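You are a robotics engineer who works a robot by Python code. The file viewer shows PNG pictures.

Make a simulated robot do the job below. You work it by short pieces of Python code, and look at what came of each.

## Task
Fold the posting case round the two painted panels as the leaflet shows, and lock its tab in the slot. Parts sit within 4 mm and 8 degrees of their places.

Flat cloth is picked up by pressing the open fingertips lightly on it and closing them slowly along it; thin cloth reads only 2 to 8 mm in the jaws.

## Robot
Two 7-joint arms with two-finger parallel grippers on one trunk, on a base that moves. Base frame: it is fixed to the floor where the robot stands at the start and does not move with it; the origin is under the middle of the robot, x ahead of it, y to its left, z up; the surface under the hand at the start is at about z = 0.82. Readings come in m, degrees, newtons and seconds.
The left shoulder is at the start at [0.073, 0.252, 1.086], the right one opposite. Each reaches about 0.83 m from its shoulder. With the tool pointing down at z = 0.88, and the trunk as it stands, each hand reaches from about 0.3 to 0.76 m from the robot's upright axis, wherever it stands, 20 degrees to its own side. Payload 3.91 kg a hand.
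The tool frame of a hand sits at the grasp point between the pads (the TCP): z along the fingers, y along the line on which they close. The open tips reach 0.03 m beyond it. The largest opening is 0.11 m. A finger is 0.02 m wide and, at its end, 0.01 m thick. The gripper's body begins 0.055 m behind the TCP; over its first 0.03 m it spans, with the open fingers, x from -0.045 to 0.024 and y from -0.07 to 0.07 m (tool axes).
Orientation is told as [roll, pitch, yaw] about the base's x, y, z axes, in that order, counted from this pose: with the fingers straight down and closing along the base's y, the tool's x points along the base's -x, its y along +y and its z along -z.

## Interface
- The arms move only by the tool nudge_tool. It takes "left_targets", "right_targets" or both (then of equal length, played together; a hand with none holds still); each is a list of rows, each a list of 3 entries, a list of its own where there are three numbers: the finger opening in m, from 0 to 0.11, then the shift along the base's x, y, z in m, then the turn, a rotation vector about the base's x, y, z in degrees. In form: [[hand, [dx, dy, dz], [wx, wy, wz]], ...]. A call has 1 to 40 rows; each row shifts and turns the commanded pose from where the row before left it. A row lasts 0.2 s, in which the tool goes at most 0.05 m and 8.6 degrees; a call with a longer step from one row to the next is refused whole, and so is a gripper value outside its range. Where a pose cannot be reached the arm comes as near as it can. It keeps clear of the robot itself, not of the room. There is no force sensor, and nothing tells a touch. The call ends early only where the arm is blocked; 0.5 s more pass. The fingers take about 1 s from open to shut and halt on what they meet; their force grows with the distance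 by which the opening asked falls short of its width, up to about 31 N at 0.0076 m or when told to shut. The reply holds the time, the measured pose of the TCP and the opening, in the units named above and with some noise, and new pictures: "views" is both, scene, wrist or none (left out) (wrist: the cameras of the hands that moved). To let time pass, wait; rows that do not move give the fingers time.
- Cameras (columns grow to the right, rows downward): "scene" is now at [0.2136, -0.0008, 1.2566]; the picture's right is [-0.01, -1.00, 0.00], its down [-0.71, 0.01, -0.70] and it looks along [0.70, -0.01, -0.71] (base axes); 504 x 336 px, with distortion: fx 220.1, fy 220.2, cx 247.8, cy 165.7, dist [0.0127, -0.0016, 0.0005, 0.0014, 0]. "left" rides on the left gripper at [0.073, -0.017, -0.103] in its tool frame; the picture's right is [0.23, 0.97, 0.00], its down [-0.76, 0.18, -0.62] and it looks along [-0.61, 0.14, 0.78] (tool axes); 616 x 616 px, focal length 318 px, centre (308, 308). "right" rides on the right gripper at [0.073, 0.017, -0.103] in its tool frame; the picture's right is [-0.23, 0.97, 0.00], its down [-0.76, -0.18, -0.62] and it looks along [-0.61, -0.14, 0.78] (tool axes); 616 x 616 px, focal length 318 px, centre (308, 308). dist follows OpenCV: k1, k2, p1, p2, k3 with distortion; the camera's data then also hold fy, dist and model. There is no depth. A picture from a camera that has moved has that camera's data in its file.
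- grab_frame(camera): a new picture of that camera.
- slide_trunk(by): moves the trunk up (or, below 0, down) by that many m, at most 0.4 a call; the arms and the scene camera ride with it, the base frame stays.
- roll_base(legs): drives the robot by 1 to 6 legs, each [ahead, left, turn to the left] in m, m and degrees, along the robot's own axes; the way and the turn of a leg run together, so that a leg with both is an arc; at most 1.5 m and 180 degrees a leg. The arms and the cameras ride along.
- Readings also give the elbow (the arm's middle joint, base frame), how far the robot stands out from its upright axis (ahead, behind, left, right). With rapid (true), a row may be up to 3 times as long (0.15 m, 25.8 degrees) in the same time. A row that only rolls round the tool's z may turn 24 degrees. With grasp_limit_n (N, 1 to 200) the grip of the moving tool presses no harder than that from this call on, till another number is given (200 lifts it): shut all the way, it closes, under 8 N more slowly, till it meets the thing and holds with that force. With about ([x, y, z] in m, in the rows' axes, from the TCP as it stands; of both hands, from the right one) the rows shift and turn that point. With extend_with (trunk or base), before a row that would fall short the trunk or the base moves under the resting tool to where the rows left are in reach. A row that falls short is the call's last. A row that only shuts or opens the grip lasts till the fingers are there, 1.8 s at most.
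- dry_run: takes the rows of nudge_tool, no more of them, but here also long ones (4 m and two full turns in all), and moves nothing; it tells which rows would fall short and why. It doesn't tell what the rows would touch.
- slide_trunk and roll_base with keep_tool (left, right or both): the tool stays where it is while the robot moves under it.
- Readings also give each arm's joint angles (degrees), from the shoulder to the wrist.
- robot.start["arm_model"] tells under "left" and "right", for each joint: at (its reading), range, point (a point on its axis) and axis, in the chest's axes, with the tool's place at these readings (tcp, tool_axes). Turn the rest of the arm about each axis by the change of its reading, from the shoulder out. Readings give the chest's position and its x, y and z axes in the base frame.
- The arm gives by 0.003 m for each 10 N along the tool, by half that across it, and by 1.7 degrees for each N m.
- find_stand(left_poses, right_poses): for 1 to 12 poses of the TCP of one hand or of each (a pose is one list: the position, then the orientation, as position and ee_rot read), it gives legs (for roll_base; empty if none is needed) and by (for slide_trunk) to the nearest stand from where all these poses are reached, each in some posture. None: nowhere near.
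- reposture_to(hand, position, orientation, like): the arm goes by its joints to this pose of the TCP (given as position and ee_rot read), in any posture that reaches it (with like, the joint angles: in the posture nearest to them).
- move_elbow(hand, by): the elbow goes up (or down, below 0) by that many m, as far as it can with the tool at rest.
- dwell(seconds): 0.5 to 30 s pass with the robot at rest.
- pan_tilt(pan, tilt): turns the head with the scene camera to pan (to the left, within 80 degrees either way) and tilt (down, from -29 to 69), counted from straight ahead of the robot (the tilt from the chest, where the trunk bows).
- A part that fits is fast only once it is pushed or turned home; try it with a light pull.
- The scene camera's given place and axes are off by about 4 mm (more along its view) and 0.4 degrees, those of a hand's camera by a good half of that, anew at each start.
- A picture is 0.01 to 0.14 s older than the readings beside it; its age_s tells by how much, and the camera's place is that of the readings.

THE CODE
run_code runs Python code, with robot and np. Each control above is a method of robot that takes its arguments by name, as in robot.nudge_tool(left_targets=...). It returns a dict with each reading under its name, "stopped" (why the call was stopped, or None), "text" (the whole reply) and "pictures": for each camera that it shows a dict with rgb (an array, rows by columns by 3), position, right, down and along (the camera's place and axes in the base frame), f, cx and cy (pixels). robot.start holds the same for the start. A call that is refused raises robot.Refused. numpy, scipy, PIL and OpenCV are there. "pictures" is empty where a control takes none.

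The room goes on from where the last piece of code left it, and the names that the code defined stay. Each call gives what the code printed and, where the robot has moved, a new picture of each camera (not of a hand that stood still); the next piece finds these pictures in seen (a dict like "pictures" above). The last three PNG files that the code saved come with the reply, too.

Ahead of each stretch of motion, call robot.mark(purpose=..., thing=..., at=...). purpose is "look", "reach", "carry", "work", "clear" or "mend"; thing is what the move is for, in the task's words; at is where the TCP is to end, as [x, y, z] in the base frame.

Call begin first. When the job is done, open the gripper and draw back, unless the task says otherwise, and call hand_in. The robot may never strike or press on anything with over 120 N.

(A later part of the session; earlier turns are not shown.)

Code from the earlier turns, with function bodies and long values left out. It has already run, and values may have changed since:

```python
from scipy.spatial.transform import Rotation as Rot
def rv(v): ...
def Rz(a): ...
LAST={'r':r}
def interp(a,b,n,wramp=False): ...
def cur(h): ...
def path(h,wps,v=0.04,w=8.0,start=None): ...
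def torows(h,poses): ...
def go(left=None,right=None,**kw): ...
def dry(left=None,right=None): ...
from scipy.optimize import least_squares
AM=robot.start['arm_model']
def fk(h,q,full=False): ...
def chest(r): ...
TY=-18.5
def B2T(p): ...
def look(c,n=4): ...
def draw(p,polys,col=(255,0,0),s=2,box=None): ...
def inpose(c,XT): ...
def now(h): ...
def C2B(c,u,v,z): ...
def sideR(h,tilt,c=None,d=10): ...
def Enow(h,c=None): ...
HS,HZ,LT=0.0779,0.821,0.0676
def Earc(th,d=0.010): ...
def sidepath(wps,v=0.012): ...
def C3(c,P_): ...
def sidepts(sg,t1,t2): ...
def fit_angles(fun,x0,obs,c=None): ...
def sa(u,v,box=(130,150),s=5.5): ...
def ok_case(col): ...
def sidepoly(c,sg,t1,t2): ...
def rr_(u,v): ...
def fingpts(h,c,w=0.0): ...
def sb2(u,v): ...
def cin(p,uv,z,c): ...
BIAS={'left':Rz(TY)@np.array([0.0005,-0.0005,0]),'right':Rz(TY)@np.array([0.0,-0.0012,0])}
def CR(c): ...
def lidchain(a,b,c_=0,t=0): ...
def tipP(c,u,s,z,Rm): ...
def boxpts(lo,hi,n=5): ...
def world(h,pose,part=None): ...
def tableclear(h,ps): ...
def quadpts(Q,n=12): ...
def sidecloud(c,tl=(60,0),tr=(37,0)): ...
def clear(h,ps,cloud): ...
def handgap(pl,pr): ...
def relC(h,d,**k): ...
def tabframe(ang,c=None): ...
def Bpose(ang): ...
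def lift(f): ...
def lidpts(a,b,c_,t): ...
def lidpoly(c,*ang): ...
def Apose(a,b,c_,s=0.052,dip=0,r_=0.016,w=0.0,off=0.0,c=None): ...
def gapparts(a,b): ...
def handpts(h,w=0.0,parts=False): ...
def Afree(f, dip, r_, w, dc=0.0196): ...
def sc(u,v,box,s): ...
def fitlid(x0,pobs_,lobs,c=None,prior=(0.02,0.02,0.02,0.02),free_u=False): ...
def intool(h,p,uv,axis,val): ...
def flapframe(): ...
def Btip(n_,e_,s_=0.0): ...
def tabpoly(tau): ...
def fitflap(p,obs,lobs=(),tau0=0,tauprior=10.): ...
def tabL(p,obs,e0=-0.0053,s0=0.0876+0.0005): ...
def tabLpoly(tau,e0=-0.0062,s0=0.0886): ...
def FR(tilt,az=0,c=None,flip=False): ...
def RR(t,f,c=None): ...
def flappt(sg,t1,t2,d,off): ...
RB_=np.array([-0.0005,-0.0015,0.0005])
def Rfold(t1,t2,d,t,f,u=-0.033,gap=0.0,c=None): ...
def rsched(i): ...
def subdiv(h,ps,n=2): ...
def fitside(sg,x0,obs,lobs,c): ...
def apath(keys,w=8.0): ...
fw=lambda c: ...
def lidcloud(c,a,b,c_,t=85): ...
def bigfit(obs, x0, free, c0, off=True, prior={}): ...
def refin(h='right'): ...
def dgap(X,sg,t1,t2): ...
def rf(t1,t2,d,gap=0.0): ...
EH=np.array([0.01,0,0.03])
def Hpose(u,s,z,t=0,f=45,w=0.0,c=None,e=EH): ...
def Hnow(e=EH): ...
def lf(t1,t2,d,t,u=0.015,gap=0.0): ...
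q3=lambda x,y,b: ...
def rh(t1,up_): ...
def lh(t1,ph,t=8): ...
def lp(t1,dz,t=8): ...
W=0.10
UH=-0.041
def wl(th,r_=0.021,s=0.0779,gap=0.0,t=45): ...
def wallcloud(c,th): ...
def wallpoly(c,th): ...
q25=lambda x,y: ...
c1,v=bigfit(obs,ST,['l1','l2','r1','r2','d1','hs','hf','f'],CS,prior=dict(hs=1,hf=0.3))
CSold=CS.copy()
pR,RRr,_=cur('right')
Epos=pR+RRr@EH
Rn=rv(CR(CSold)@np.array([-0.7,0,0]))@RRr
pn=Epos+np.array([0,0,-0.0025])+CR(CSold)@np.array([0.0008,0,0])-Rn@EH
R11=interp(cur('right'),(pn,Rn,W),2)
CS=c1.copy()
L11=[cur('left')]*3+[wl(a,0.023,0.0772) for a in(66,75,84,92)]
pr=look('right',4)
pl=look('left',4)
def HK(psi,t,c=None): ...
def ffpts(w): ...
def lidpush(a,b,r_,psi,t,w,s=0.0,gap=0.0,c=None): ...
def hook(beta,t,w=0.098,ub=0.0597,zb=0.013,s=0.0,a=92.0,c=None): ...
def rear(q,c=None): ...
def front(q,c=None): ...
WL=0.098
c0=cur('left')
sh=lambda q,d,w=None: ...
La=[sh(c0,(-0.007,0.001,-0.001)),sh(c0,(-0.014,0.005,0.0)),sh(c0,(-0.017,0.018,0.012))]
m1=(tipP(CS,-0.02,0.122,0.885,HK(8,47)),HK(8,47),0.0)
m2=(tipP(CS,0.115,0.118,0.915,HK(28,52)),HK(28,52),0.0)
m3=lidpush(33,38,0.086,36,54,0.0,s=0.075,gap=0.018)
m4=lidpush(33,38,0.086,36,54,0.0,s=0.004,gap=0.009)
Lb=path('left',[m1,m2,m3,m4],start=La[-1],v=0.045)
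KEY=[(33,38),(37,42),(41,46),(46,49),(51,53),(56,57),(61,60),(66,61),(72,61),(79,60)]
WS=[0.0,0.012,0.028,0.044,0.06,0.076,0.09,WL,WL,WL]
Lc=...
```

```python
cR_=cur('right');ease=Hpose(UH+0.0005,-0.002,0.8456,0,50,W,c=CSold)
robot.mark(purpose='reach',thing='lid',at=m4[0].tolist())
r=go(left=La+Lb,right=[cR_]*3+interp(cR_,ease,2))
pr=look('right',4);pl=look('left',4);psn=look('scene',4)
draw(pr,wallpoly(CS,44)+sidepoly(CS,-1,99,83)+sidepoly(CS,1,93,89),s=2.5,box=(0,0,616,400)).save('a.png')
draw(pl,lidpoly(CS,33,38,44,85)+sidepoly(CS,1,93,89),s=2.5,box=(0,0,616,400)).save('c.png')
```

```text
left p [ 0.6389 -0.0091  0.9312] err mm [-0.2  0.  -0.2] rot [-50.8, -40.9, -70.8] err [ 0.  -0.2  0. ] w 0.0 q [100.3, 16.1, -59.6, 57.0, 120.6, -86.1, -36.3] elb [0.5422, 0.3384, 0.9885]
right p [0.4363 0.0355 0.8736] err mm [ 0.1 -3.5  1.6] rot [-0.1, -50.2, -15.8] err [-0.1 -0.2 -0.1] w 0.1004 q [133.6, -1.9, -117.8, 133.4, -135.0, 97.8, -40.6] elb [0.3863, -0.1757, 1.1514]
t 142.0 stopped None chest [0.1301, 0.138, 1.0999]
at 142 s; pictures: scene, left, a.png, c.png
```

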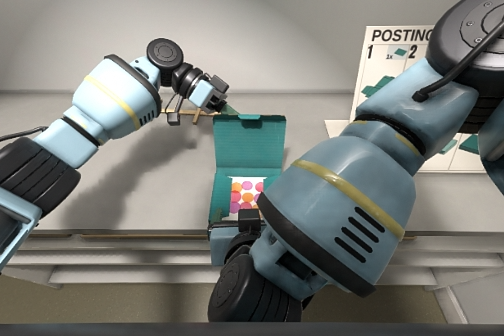

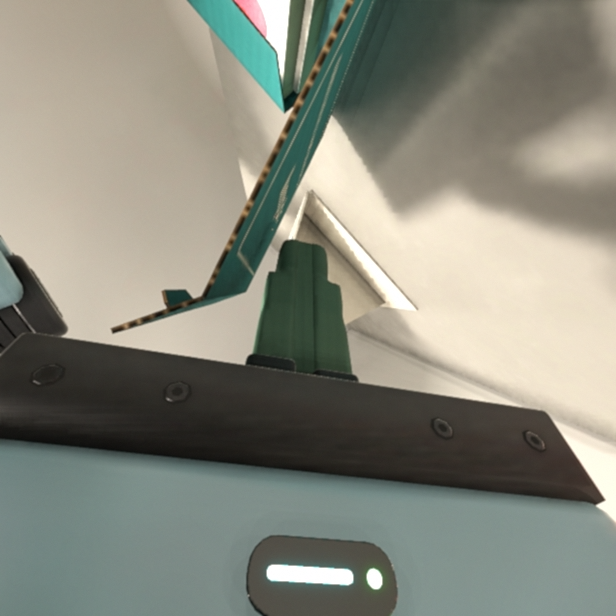

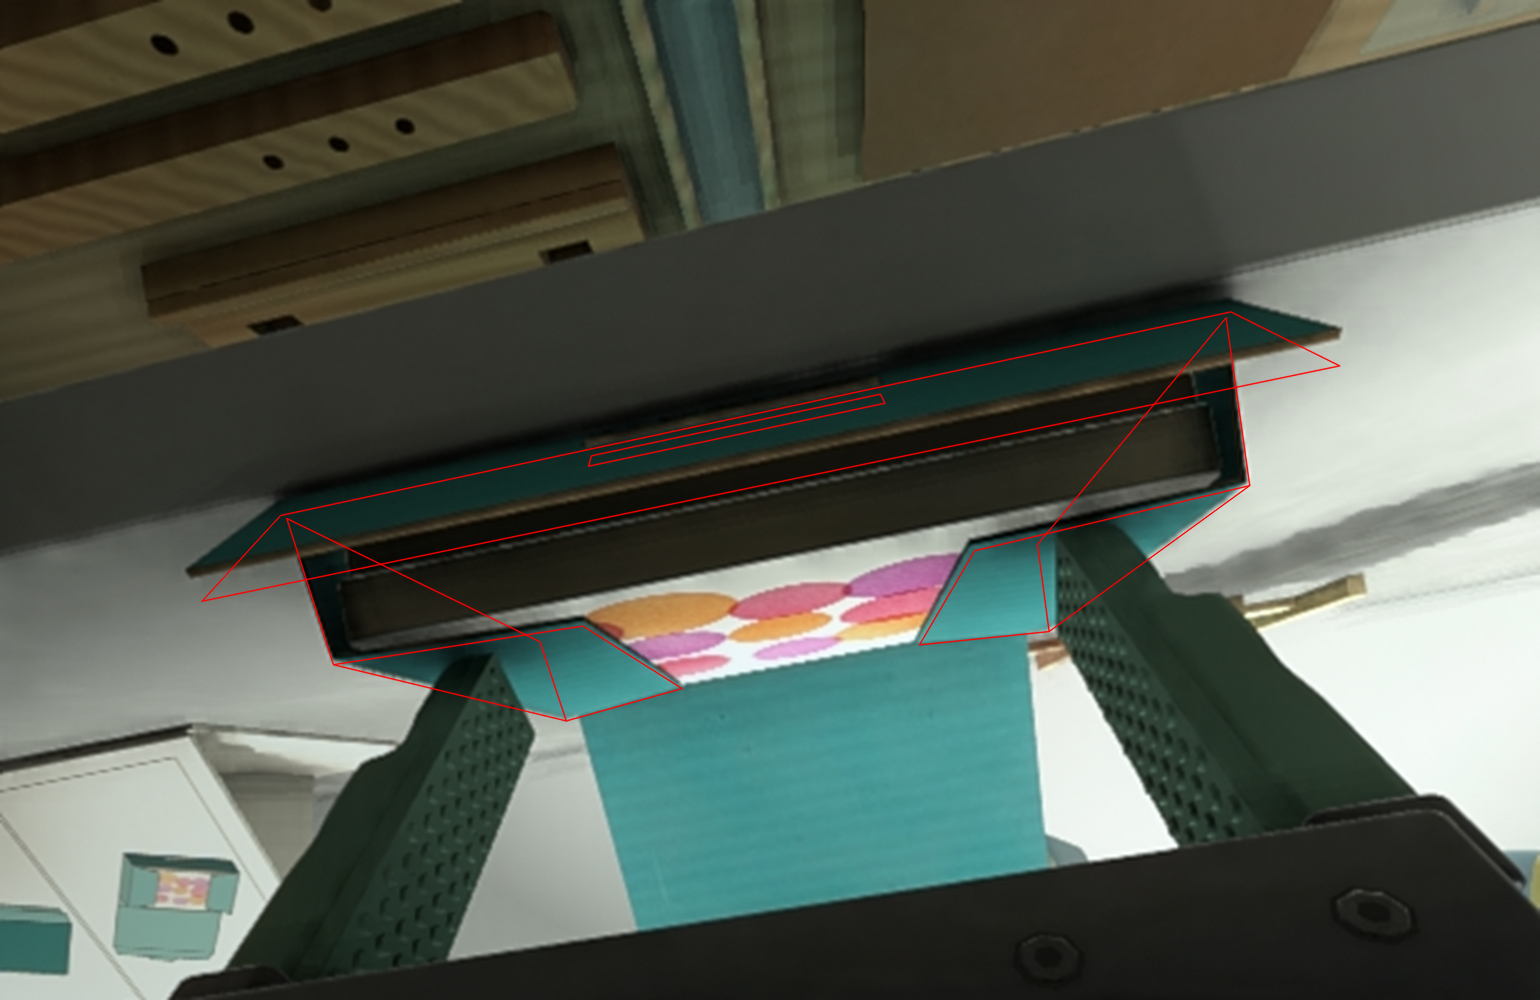

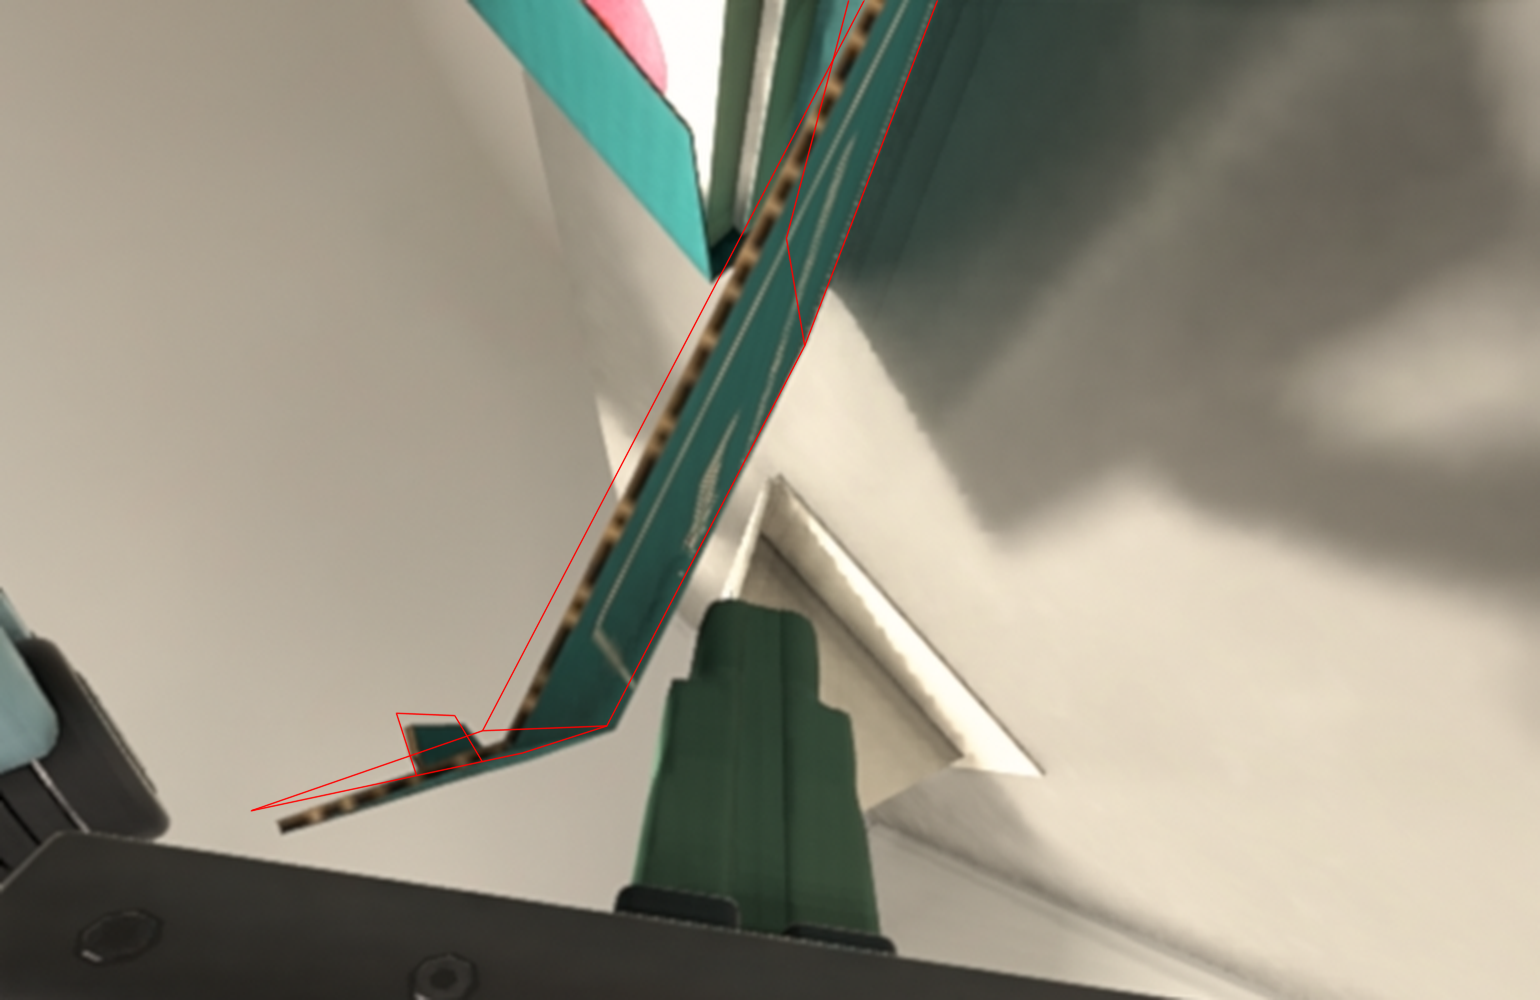

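```python
robot.mark(purpose='work',thing='lid',at=Lc[-1][0].tolist())
r=go(left=Lc[:10])
pr=look('right',4);pl=look('left',4);psn=look('scene',4)
draw(pr,wallpoly(CS,39)+lidpoly(CS,79,60,45,85),s=2.5,box=(0,100,616,450)).save('a.png')
draw(pl,lidpoly(CS,79,60,45,85)+sidepoly(CS,1,93,89),s=2.5,box=(0,0,616,400)).save('c.png')
```

```text
left p [0.5547 0.0088 0.8985] err mm [ 1.5 -1.3  0. ] rot [-46.3, -30.3, -81.8] err [-0.3 -0.3  0.2] w 0.0984 q [97.9, 21.1, -65.9, 77.1, 117.6, -86.3, -24.4] elb [0.5417, 0.3673, 0.9744]
t 144.5 stopped None chest [0.1294, 0.1381, 1.0973]
at 145 s; pictures: scene, left, a.png, c.png
```

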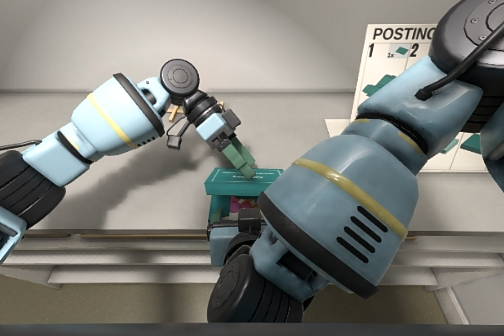

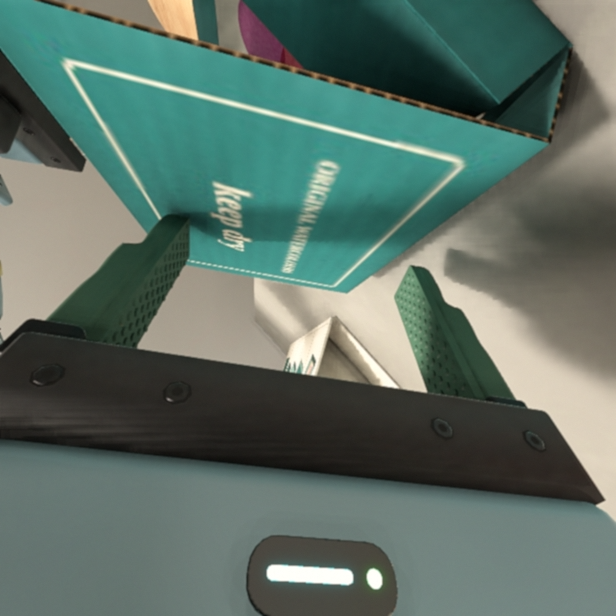

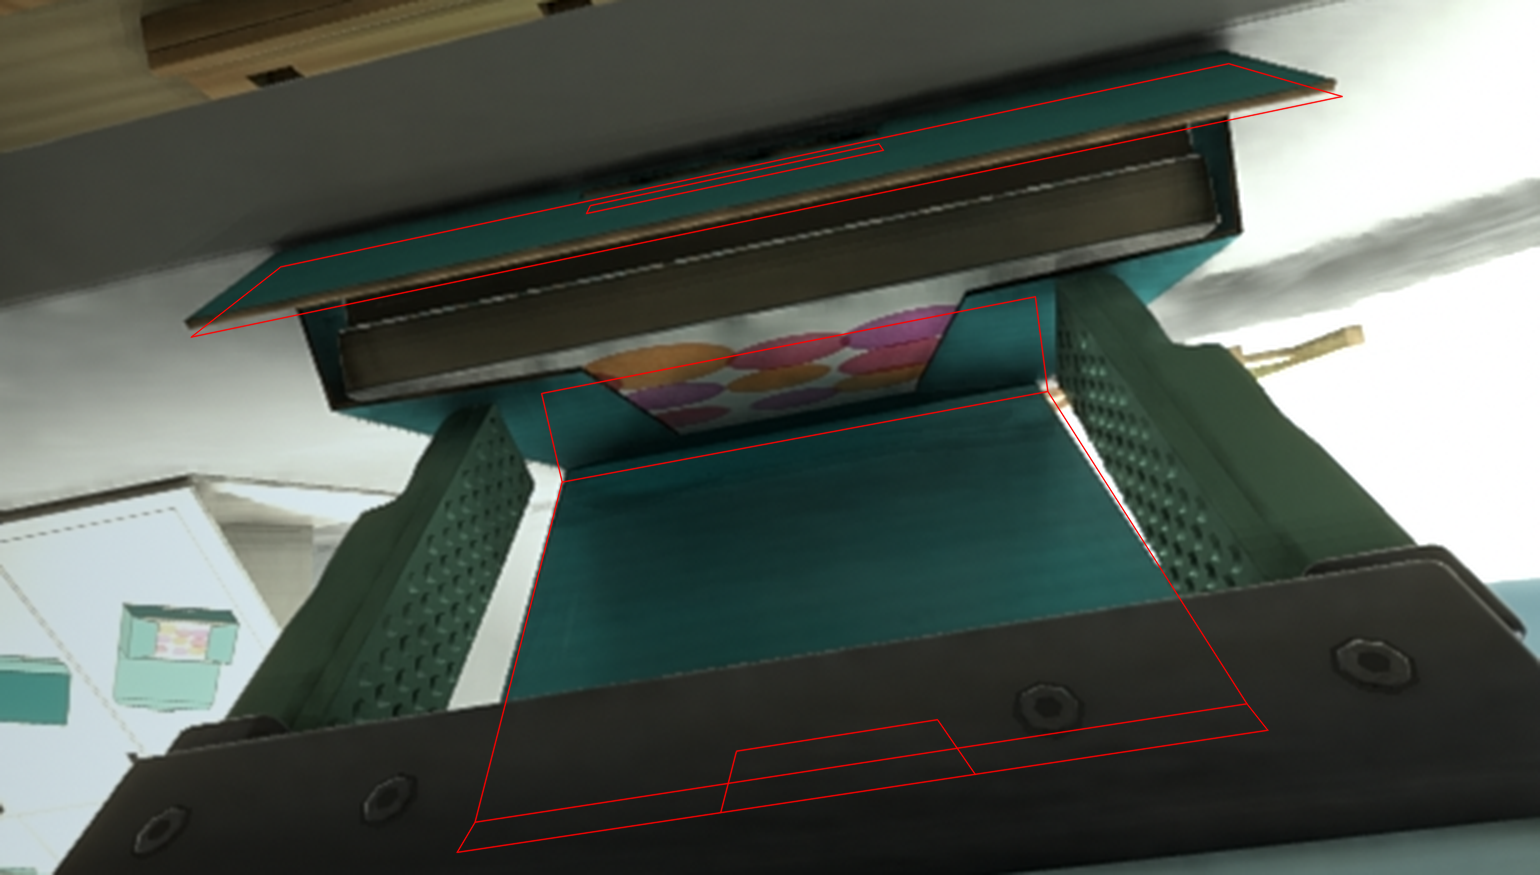

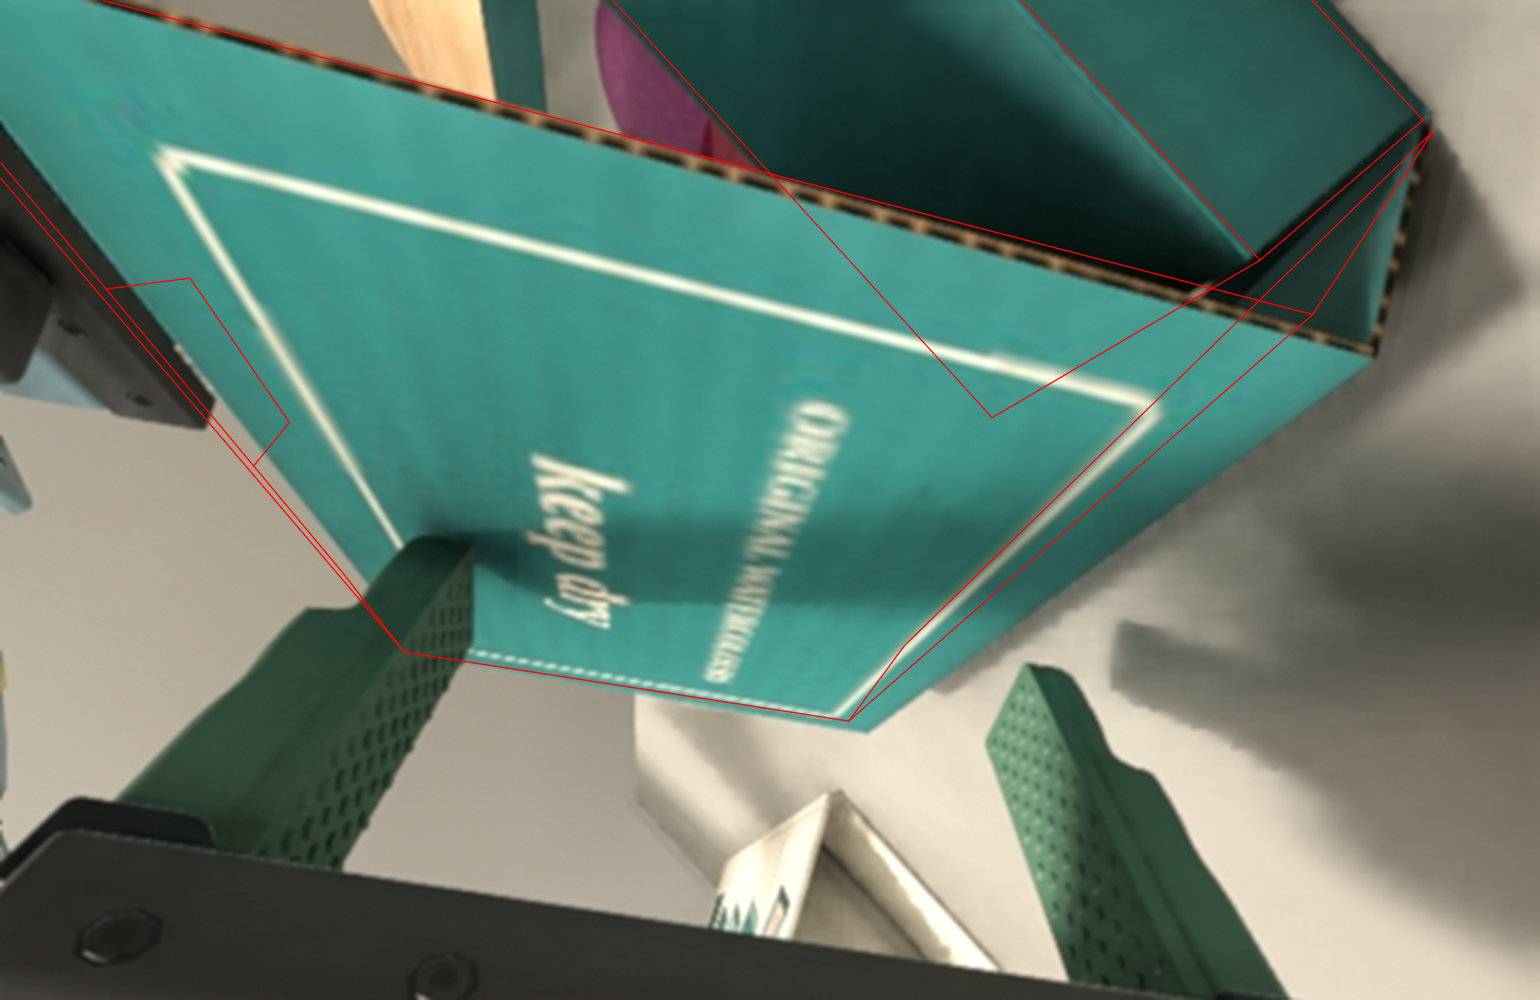

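```python
Ld=[hook(39,40,ub=0.072,zb=0.019,a=68),hook(37,40,ub=0.066,zb=0.018,a=76),hook(35,40,ub=0.0605,zb=0.017,a=90)]
for q in Ld: print(rear(q),front(q))
r=go(left=Ld)
pr=look('right',4);pl=look('left',4);psn=look('scene',4)
draw(pr,wallpoly(CS,39)+lidpoly(CS,90,55,45,85),s=2.5,box=(0,100,616,450)).save('a.png')
draw(pl,lidpoly(CS,90,55,45,85)+sidepoly(CS,1,93,89),s=2.5,box=(0,0,616,400)).save('c.png')
```

```text
[ 72.   0. 840.] [ -0.5   0.  905.9]
[ 66.  -0. 839.] [ -6.6  -0.  904.9]
[ 60.5   0.  838. ] [-13.8   0.  901.9]
left p [0.5401 0.0125 0.8912] err mm [ 0.7 -2.6 -1.1] rot [-48.0, -29.2, -80.9] err [-0.  -0.3  0.2] w 0.0985 q [96.3, 22.1, -65.9, 80.0, 117.8, -85.6, -22.2] elb [0.5393, 0.374, 0.9653]
t 146.0 stopped None chest [0.1295, 0.1381, 1.0973]
at 146 s; pictures: scene, left, a.png, c.png
```

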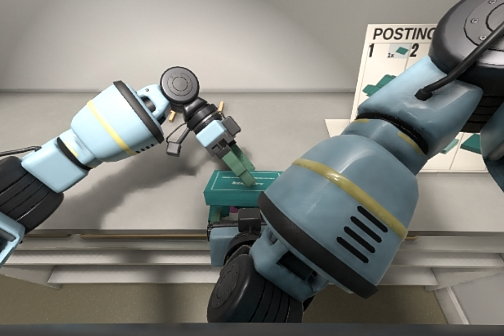

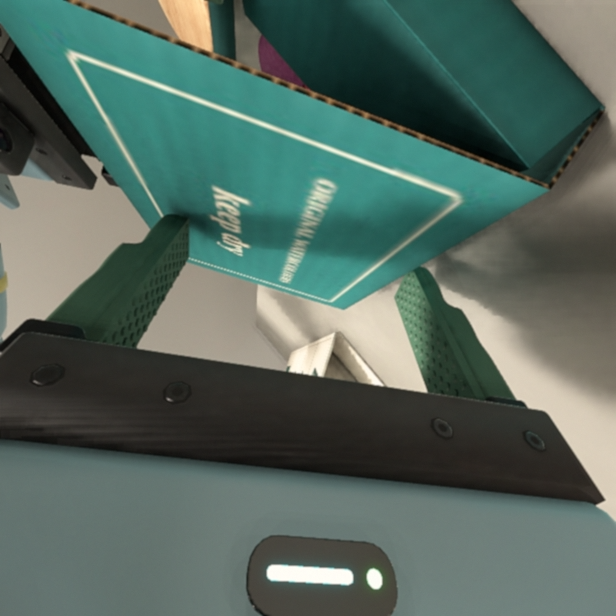

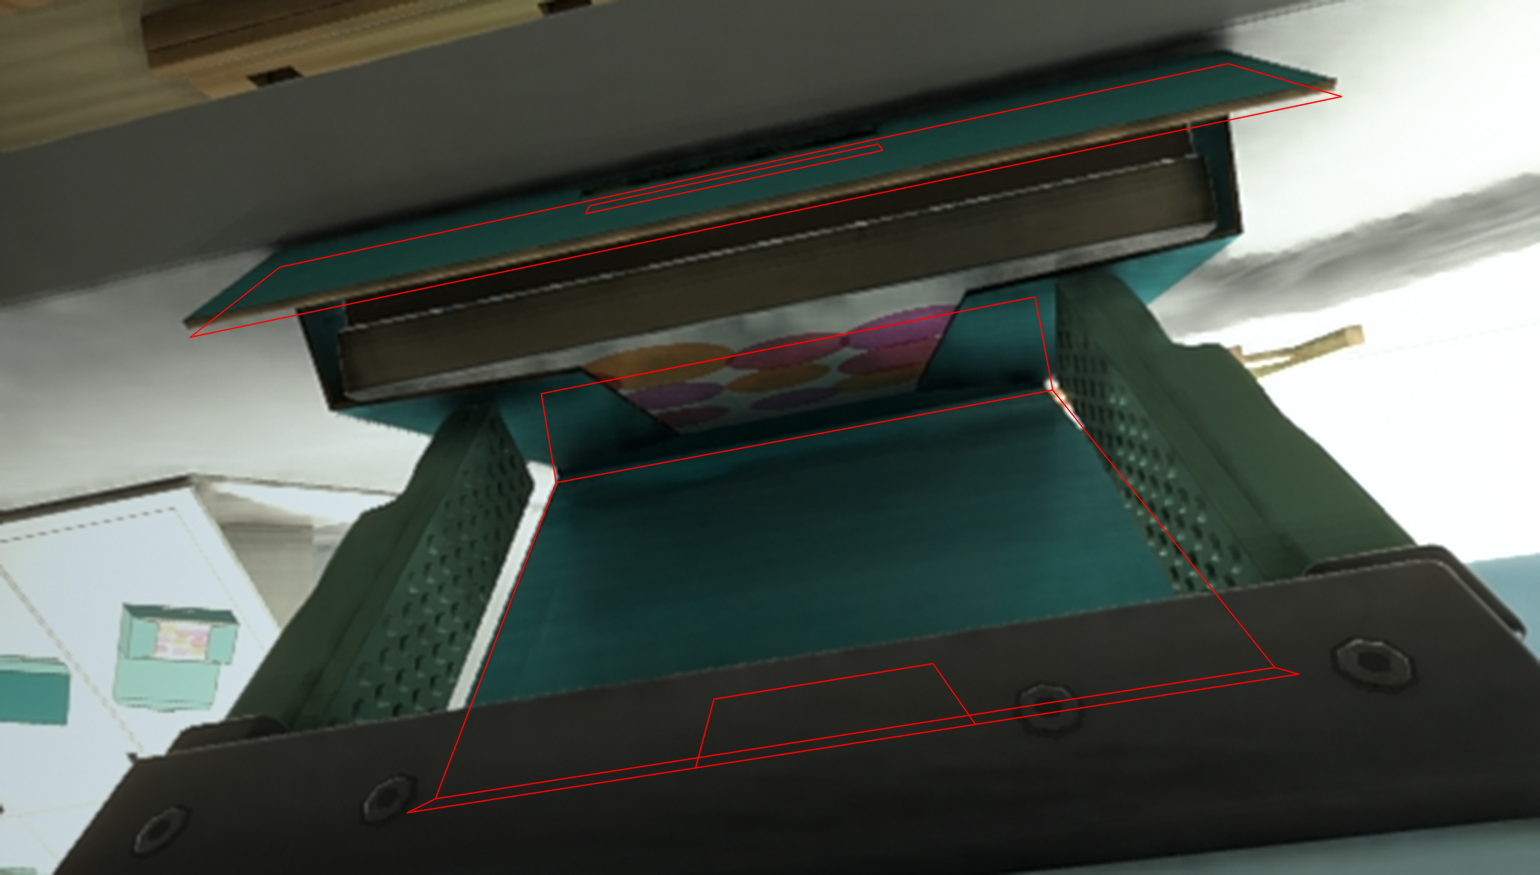

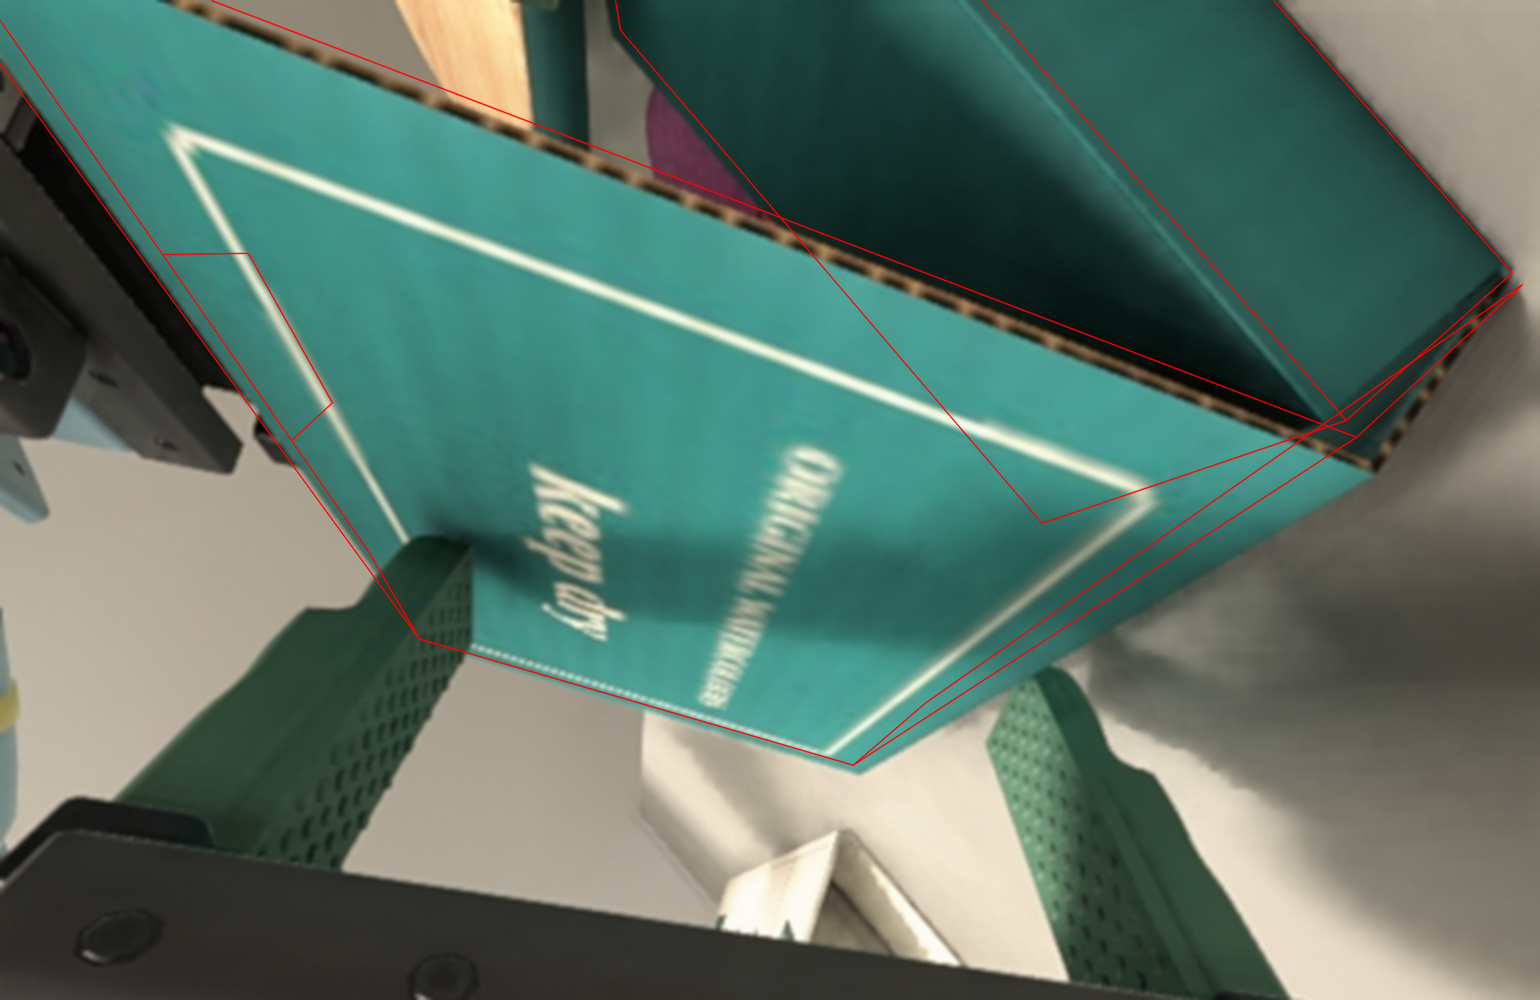

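```python
h0=inpose(CSold,B2T(cur('right')[0]+RB_+cur('right')[1]@EH));print(h0)
def HP(u,z,f,s=-0.002,w=W): return Hpose(u,s,z,0,f,w,c=CSold)
Rw=[HP(h0[0],0.850,50),HP(h0[0],0.8555,50),HP(h0[0]-0.002,0.859,50),HP(-0.06,0.859,50),HP(-0.08,0.857,50),HP(-0.10,0.855,50)]
print(clear('right',Rw,lidcloud(CS,92,53,45)),clear('right',Rw,lidcloud(CS,92,70,45)),clear('right',Rw,wallcloud(CS,39)))
_=dry(right=Rw)
q=hook(17,35,ub=0.058,zb=0.015);print(hook.psi);Wr=B2T(q[0]-0.19*q[1][:,2]);print(Wr,np.linalg.norm(Wr-[0.008,0.422,1.1]))
```

```text
[-0.0405 -0.002   0.8456]
[16. 12. 10. 22. 36. 52.] [ 1.  0.  0.  1.  1. 16.] [28. 32. 33. 23. 18. 26.]
every row is in reach
25.24019760871611
[0.5593 0.2908 1.0251] 0.5716143007808243
at 146 s; pictures: scene
```

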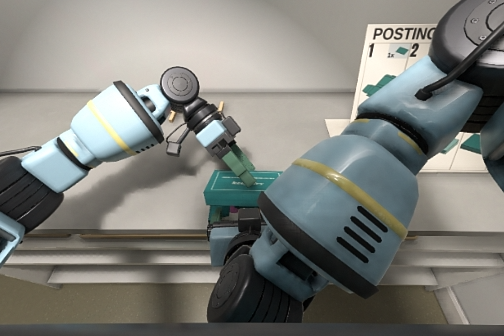

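```python
Le=[hook(34.5,40,ub=0.0582,zb=0.017,a=95)]
robot.mark(purpose='clear',thing='side flaps',at=Rw[-1][0].tolist())
r=go(left=Le,right=[cur('right')]*2+Rw)
pr=look('right',4);pl=look('left',4);psn=look('scene',4)
draw(pr,wallpoly(CS,39)+lidpoly(CS,91,54,45,85)+sidepoly(CS,-1,90,75)+sidepoly(CS,1,90,75),s=3,box=(80,120,560,420)).save('a.png')
draw(pl,lidpoly(CS,91,54,45,85)+sidepoly(CS,1,90,75),s=2.5,box=(0,0,616,400)).save('c.png')
```

```text
left p [0.5378 0.0137 0.8913] err mm [ 1.1 -2.3 -0.8] rot [-47.6, -29.4, -81.6] err [ 0.  -0.1 -0.3] w 0.0984 q [95.8, 22.2, -66.1, 80.6, 117.3, -85.4, -22.7] elb [0.5369, 0.3726, 0.9683]
right p [0.383  0.0511 0.8843] err mm [ 4.1 -4.1  2.9] rot [0.2, -49.9, -15.9] err [0.2 0.1 0. ] w 0.1002 q [134.5, -9.0, -115.2, 139.7, -128.4, 104.9, -30.5] elb [0.3924, -0.1336, 1.1577]
t 148.0 stopped None chest [0.1302, 0.1382, 1.0988]
at 148 s; pictures: scene, right, a.png, c.png
```

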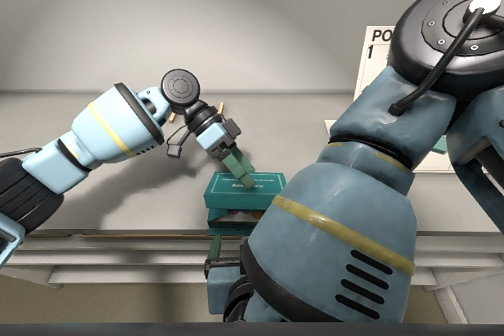

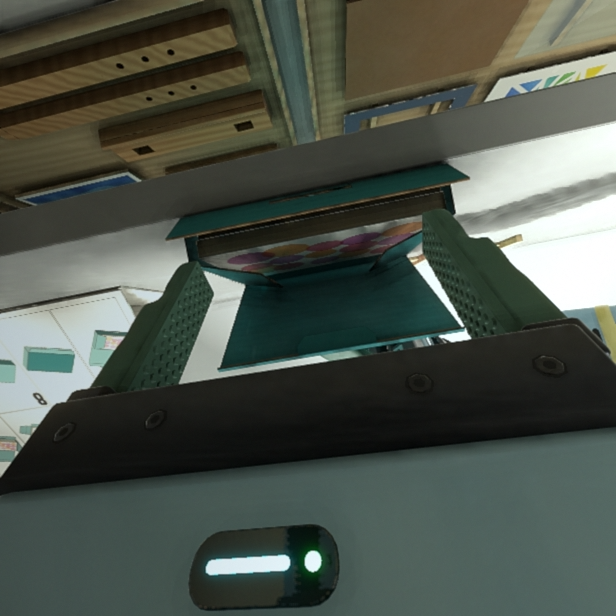

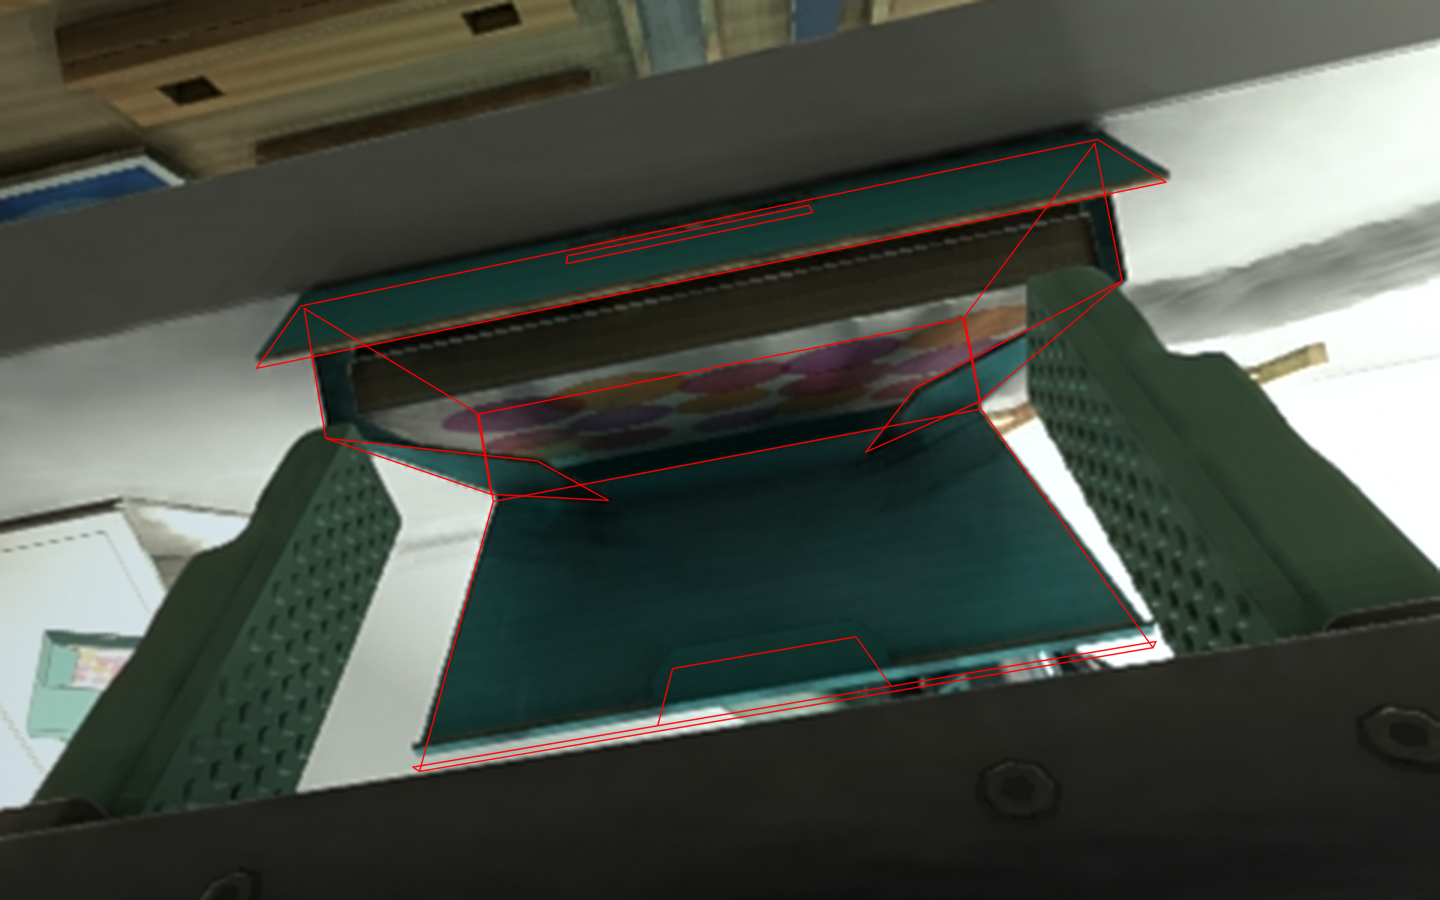

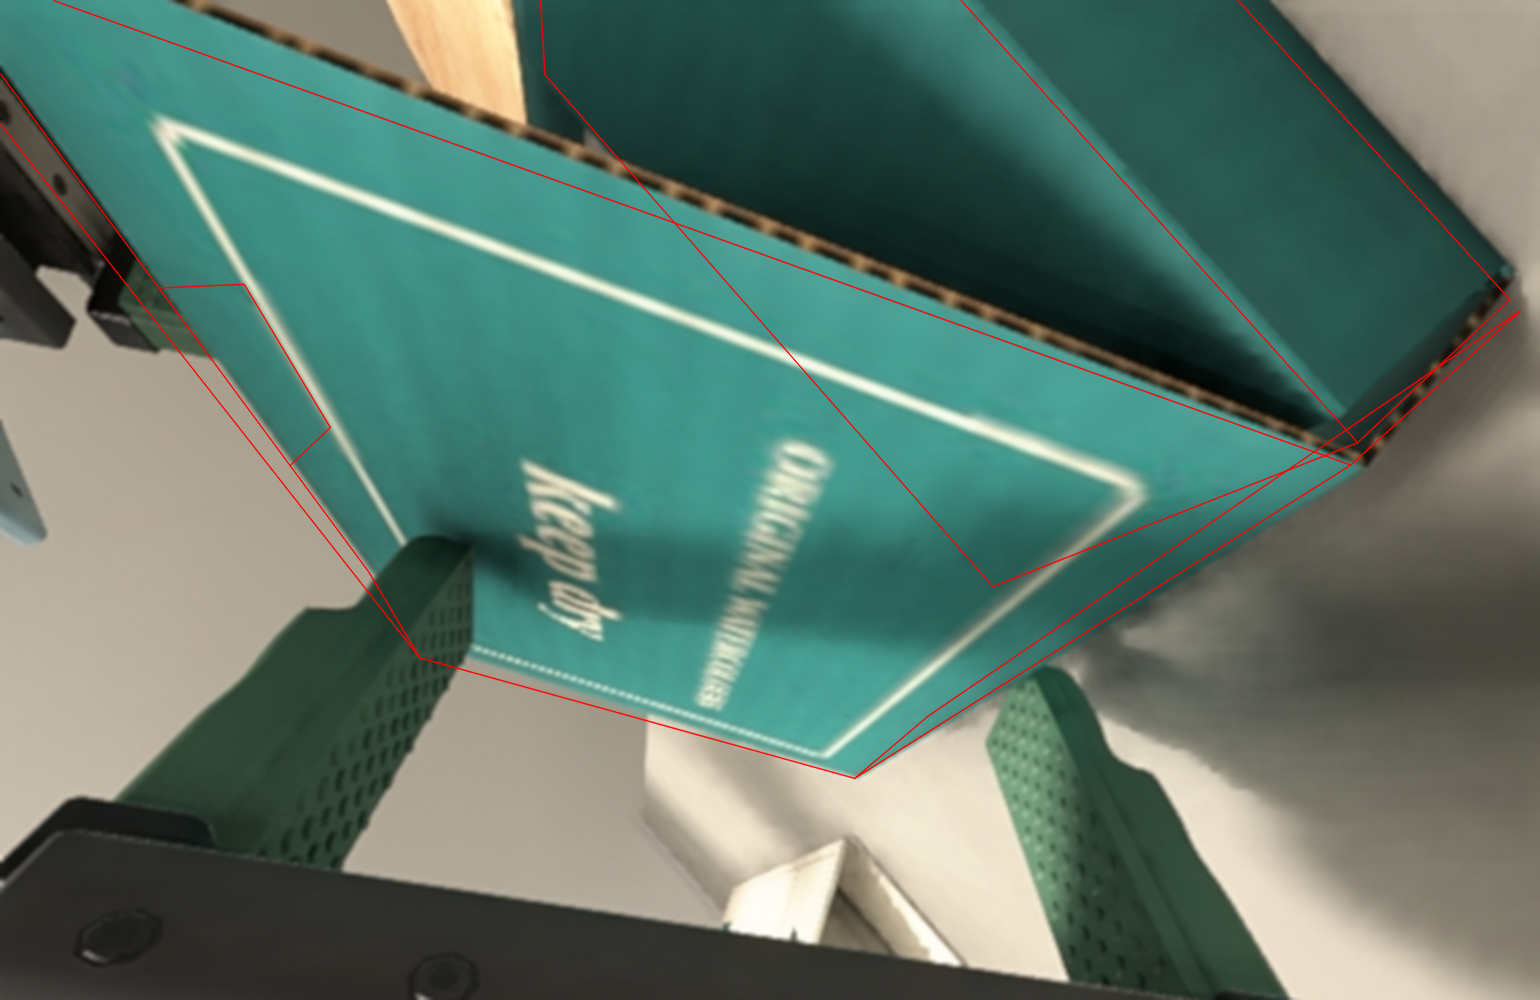

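```python
EU=np.array([-0.01,0,0.03])
CT=np.array([0.4545,0.1742,0.0])
def UP(u,z,f=75,s=0.0,w=0.09,c=None): return Hpose(u,s,z,0,f,w,c=CS if c is None else c,e=EU)
for back in(0.07,0.10,0.12):
    cc=CT+np.array([back,0,0])
    ps=[UP(-0.11,0.85,62,c=cc),UP(-0.105,0.835,78,c=cc),UP(-0.06,0.83,78,c=cc)]
    print(back,robot.dry_run(right_targets=torows('right',ps))['text'][:200])
    q=hook(27,38,ub=0.056,zb=0.016);q=(q[0]+Rz(TY)@np.array([back,0,0]),q[1],q[2])
    print('  left',robot.dry_run(left_targets=torows('left',[q]))['text'][:200])
```

```text
0.07 right hand would fall short: row 2, 3 (row 2: the arm would meet the robot's body; short by 0.018 m and 12.0 degrees; another posture of the arm reaches the last pose; with extend_with the robot looks
  left every row is in reach
0.1 right hand would fall short: row 2 (row 2: the arm would meet the robot's body; short by 0.012 m and 8.0 degrees; another posture of the arm reaches the last pose; with extend_with the robot looks for
  left every row is in reach
0.12 right hand would fall short: row 2 (row 2: the arm would meet the robot's body; short by 0.005 m and 3.0 degrees; another posture of the arm reaches the last pose; with extend_with the robot looks for
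  left every row is in reach
at 148 s; pictures: scene
```

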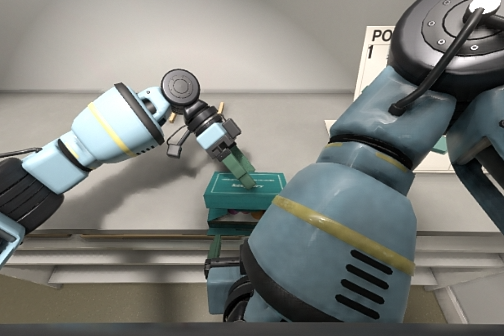

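```python
r=LAST['r'];cp,cR=chest(r);q0=np.array(r['right_joint angles'])
def family(h,p,Rm,q0,cp,cR,zs):
    lo,hi=np.array(AM[h]['range']).T;pc=cR.T@(np.array(p)-cp);Rc=cR.T@Rm;q=np.clip(np.array(q0,float),lo+1.1,hi-1.1)
    for z in zs:
        def f(q):
            P_,Rt,pts=fk(h,q,True)
            return np.r_[(P_-pc)*100,Rot.from_matrix(Rt@Rc.T).as_rotvec()*20,((cp+cR@pts[3])[2]-z)*10]
        s=least_squares(f,q,bounds=(lo+1,hi-1));q=s.x;pts=fk(h,q,True)[2]
        print('  z',z,np.round(q).astype(int),'err',np.linalg.norm(s.fun[:6]).round(2),'elbow',B2T(cp+cR@pts[3]).round(2),'wrist',B2T(cp+cR@pts[5]).round(2))
zs=[1.15,1.10,1.05,1.0,0.95,0.9,0.85]
print('now');family('right',*cur('right')[:2],q0,cp,cR,zs)
for back in(0.10,):
    cc=CT+np.array([back,0,0])
    for u,f in[(-0.105,78),(-0.06,78)]:
        print(back,u);family('right',*UP(u,0.833,f,c=cc)[:2],q0,cp,cR,zs)
print(B2T(cp))
```

```text
now
  z 1.15 [ 134  -10 -115  140 -128  106  -30] err 0.0 elbow [0.42 0.   1.15] wrist [0.2  0.17 1.  ]
  z 1.1 [ 125   -6 -111  140 -134  114  -38] err 0.0 elbow [ 0.43 -0.02  1.1 ] wrist [0.2  0.17 1.  ]
  z 1.05 [ 124   -5 -111  140 -134  114  -38] err 0.1 elbow [ 0.43 -0.02  1.1 ] wrist [0.2  0.17 1.  ]
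  z 1.0 [ 124   -5 -111  140 -134  114  -39] err 0.21 elbow [ 0.43 -0.02  1.1 ] wrist [0.2  0.16 1.  ]
  z 0.95 [ 123   -5 -111  140 -135  114  -39] err 0.32 elbow [ 0.43 -0.02  1.09] wrist [0.2  0.16 1.  ]
  z 0.9 [ 123   -4 -111  140 -135  114  -40] err 0.43 elbow [ 0.43 -0.03  1.09] wrist [0.2  0.16 1.  ]
  z 0.85 [ 122   -4 -111  140 -136  114  -40] err 0.54 elbow [ 0.43 -0.03  1.09] wrist [0.2  0.16 1.  ]
0.1 -0.105
  z 1.15 [ 129  -22 -140  123 -147  114  -19] err 0.58 elbow [0.4  0.06 1.11] wrist [0.24 0.17 0.87]
  z 1.1 [ 129  -22 -140  123 -147  114  -19] err 0.58 elbow [0.4  0.06 1.11] wrist [0.24 0.17 0.87]
  z 1.05 [ 129  -22 -140  123 -147  114  -19] err 0.59 elbow [0.4  0.06 1.11] wrist [0.24 0.17 0.87]
  z 1.0 [ 129  -22 -140  122 -147  114  -19] err 0.59 elbow [0.4  0.06 1.11] wrist [0.24 0.17 0.87]
  z 0.95 [ 129  -22 -140  122 -147  114  -19] err 0.61 elbow [0.4  0.06 1.11] wrist [0.24 0.17 0.87]
  z 0.9 [ 129  -22 -140  122 -147  114  -19] err 0.62 elbow [0.4  0.06 1.11] wrist [0.24 0.17 0.87]
  z 0.85 [ 129  -22 -140  122 -147  114  -19] err 0.64 elbow [0.4  0.06 1.11] wrist [0.24 0.17 0.87]
0.1 -0.06
  z 1.15 [ 133  -22 -143  118 -147  106  -19] err 0.03 elbow [0.4  0.06 1.13] wrist [0.28 0.18 0.87]
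  z 1.1 [ 127  -15 -139  118 -155  111  -28] err 0.0 elbow [0.41 0.02 1.1 ] wrist [0.28 0.18 0.87]
  z 1.05 [ 121   -9 -135  118 -163  114  -37] err 0.08 elbow [ 0.42 -0.01  1.07] wrist [0.28 0.18 0.87]
  z 1.0 [ 121   -9 -135  118 -163  114  -37] err 0.12 elbow [ 0.42 -0.01  1.07] wrist [0.28 0.18 0.87]
  z 0.95 [ 121   -9 -135  118 -163  114  -37] err 0.17 elbow [ 0.42 -0.01  1.07] wrist [0.28 0.18 0.87]
  z 0.9 [ 121   -9 -134  118 -163  114  -37] err 0.22 elbow [ 0.42 -0.01  1.07] wrist [0.28 0.18 0.87]
  z 0.85 [ 121   -9 -134  118 -163  114  -37] err 0.27 elbow [ 0.42 -0.01  1.07] wrist [0.28 0.18 0.87]
[0.0796 0.1724 1.0988]
at 148 s; pictures: none, as the robot has not moved
```

```python
def swivel(h,p,Rm,cp,cR,seeds=25,angs=range(-180,180,20),rng=np.random.default_rng(0)):
    lo,hi=np.array(AM[h]['range']).T;pc=cR.T@(np.array(p)-cp);Rc=cR.T@Rm;sols=[]
    for k in range(seeds*4):
        qs=lo+(hi-lo)*rng.uniform(0.1,0.9,7)
        def f(q):
            P_,Rt=fk(h,q);return np.r_[(P_-pc)*100,Rot.from_matrix(Rt@Rc.T).as_rotvec()*20]
        s=least_squares(f,qs,bounds=(lo+1,hi-1),max_nfev=40)
        if s.cost<1e-3:
            pts=fk(h,s.x,True)[2];sols.append((np.round(s.x).astype(int),B2T(cp+cR@pts[3]).round(2)))
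    sols.sort(key=lambda t:(t[0][5]>0,t[0][4]>0,t[0][0]))
    last=None
    for q,e in sols:
        if last is None or np.abs(q-last).max()>18: print('   ',q,e);last=q
import time;t0=time.time()
cc=CT+np.array([0.09,0,0])
print('target');swivel('right',*UP(-0.10,0.833,78,c=cc)[:2],cp,cR,seeds=12)
print('now+0.09');swivel('right',cur('right')[0]+Rz(TY)@np.array([0.09,0,0]),cur('right')[1],cp,cR,seeds=12)
print(time.time()-t0)
```

```text
target
    [ -5 -22 -40 122 -76 -30  38] [-0.06  0.06  0.83]
    [ 17  -2 -55 122 -70 -60  51] [ 0.04 -0.04  0.76]
    [ 36   8 -69 122 -63 -81  60] [ 0.14 -0.1   0.76]
    [  75   11 -102  122  -39 -114   86] [ 0.33 -0.12  0.85]
    [  -1  -18  -42  122  104   35 -140] [-0.05  0.04  0.81]
    [  14   -5  -52  122  109   56 -131] [ 0.02 -0.03  0.77]
    [  42   10  -74  122  120   87 -116] [ 0.17 -0.11  0.76]
now+0.09
    [ 26 -22 -46 131 -45 -92  14] [0.09 0.06 0.79]
    [  47   -4  -56  131  -30 -110   37] [ 0.21 -0.03  0.78]
    [ 105   11  -96  131   25 -113  106] [ 0.42 -0.11  0.99]
    [ 104   11  -95  131 -156  113  -75] [ 0.41 -0.11  0.99]
    [  52   -1  -59  131  154  113 -137] [ 0.23 -0.05  0.79]
13.291116952896118
at 148 s; pictures: none, as the robot has not moved
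```

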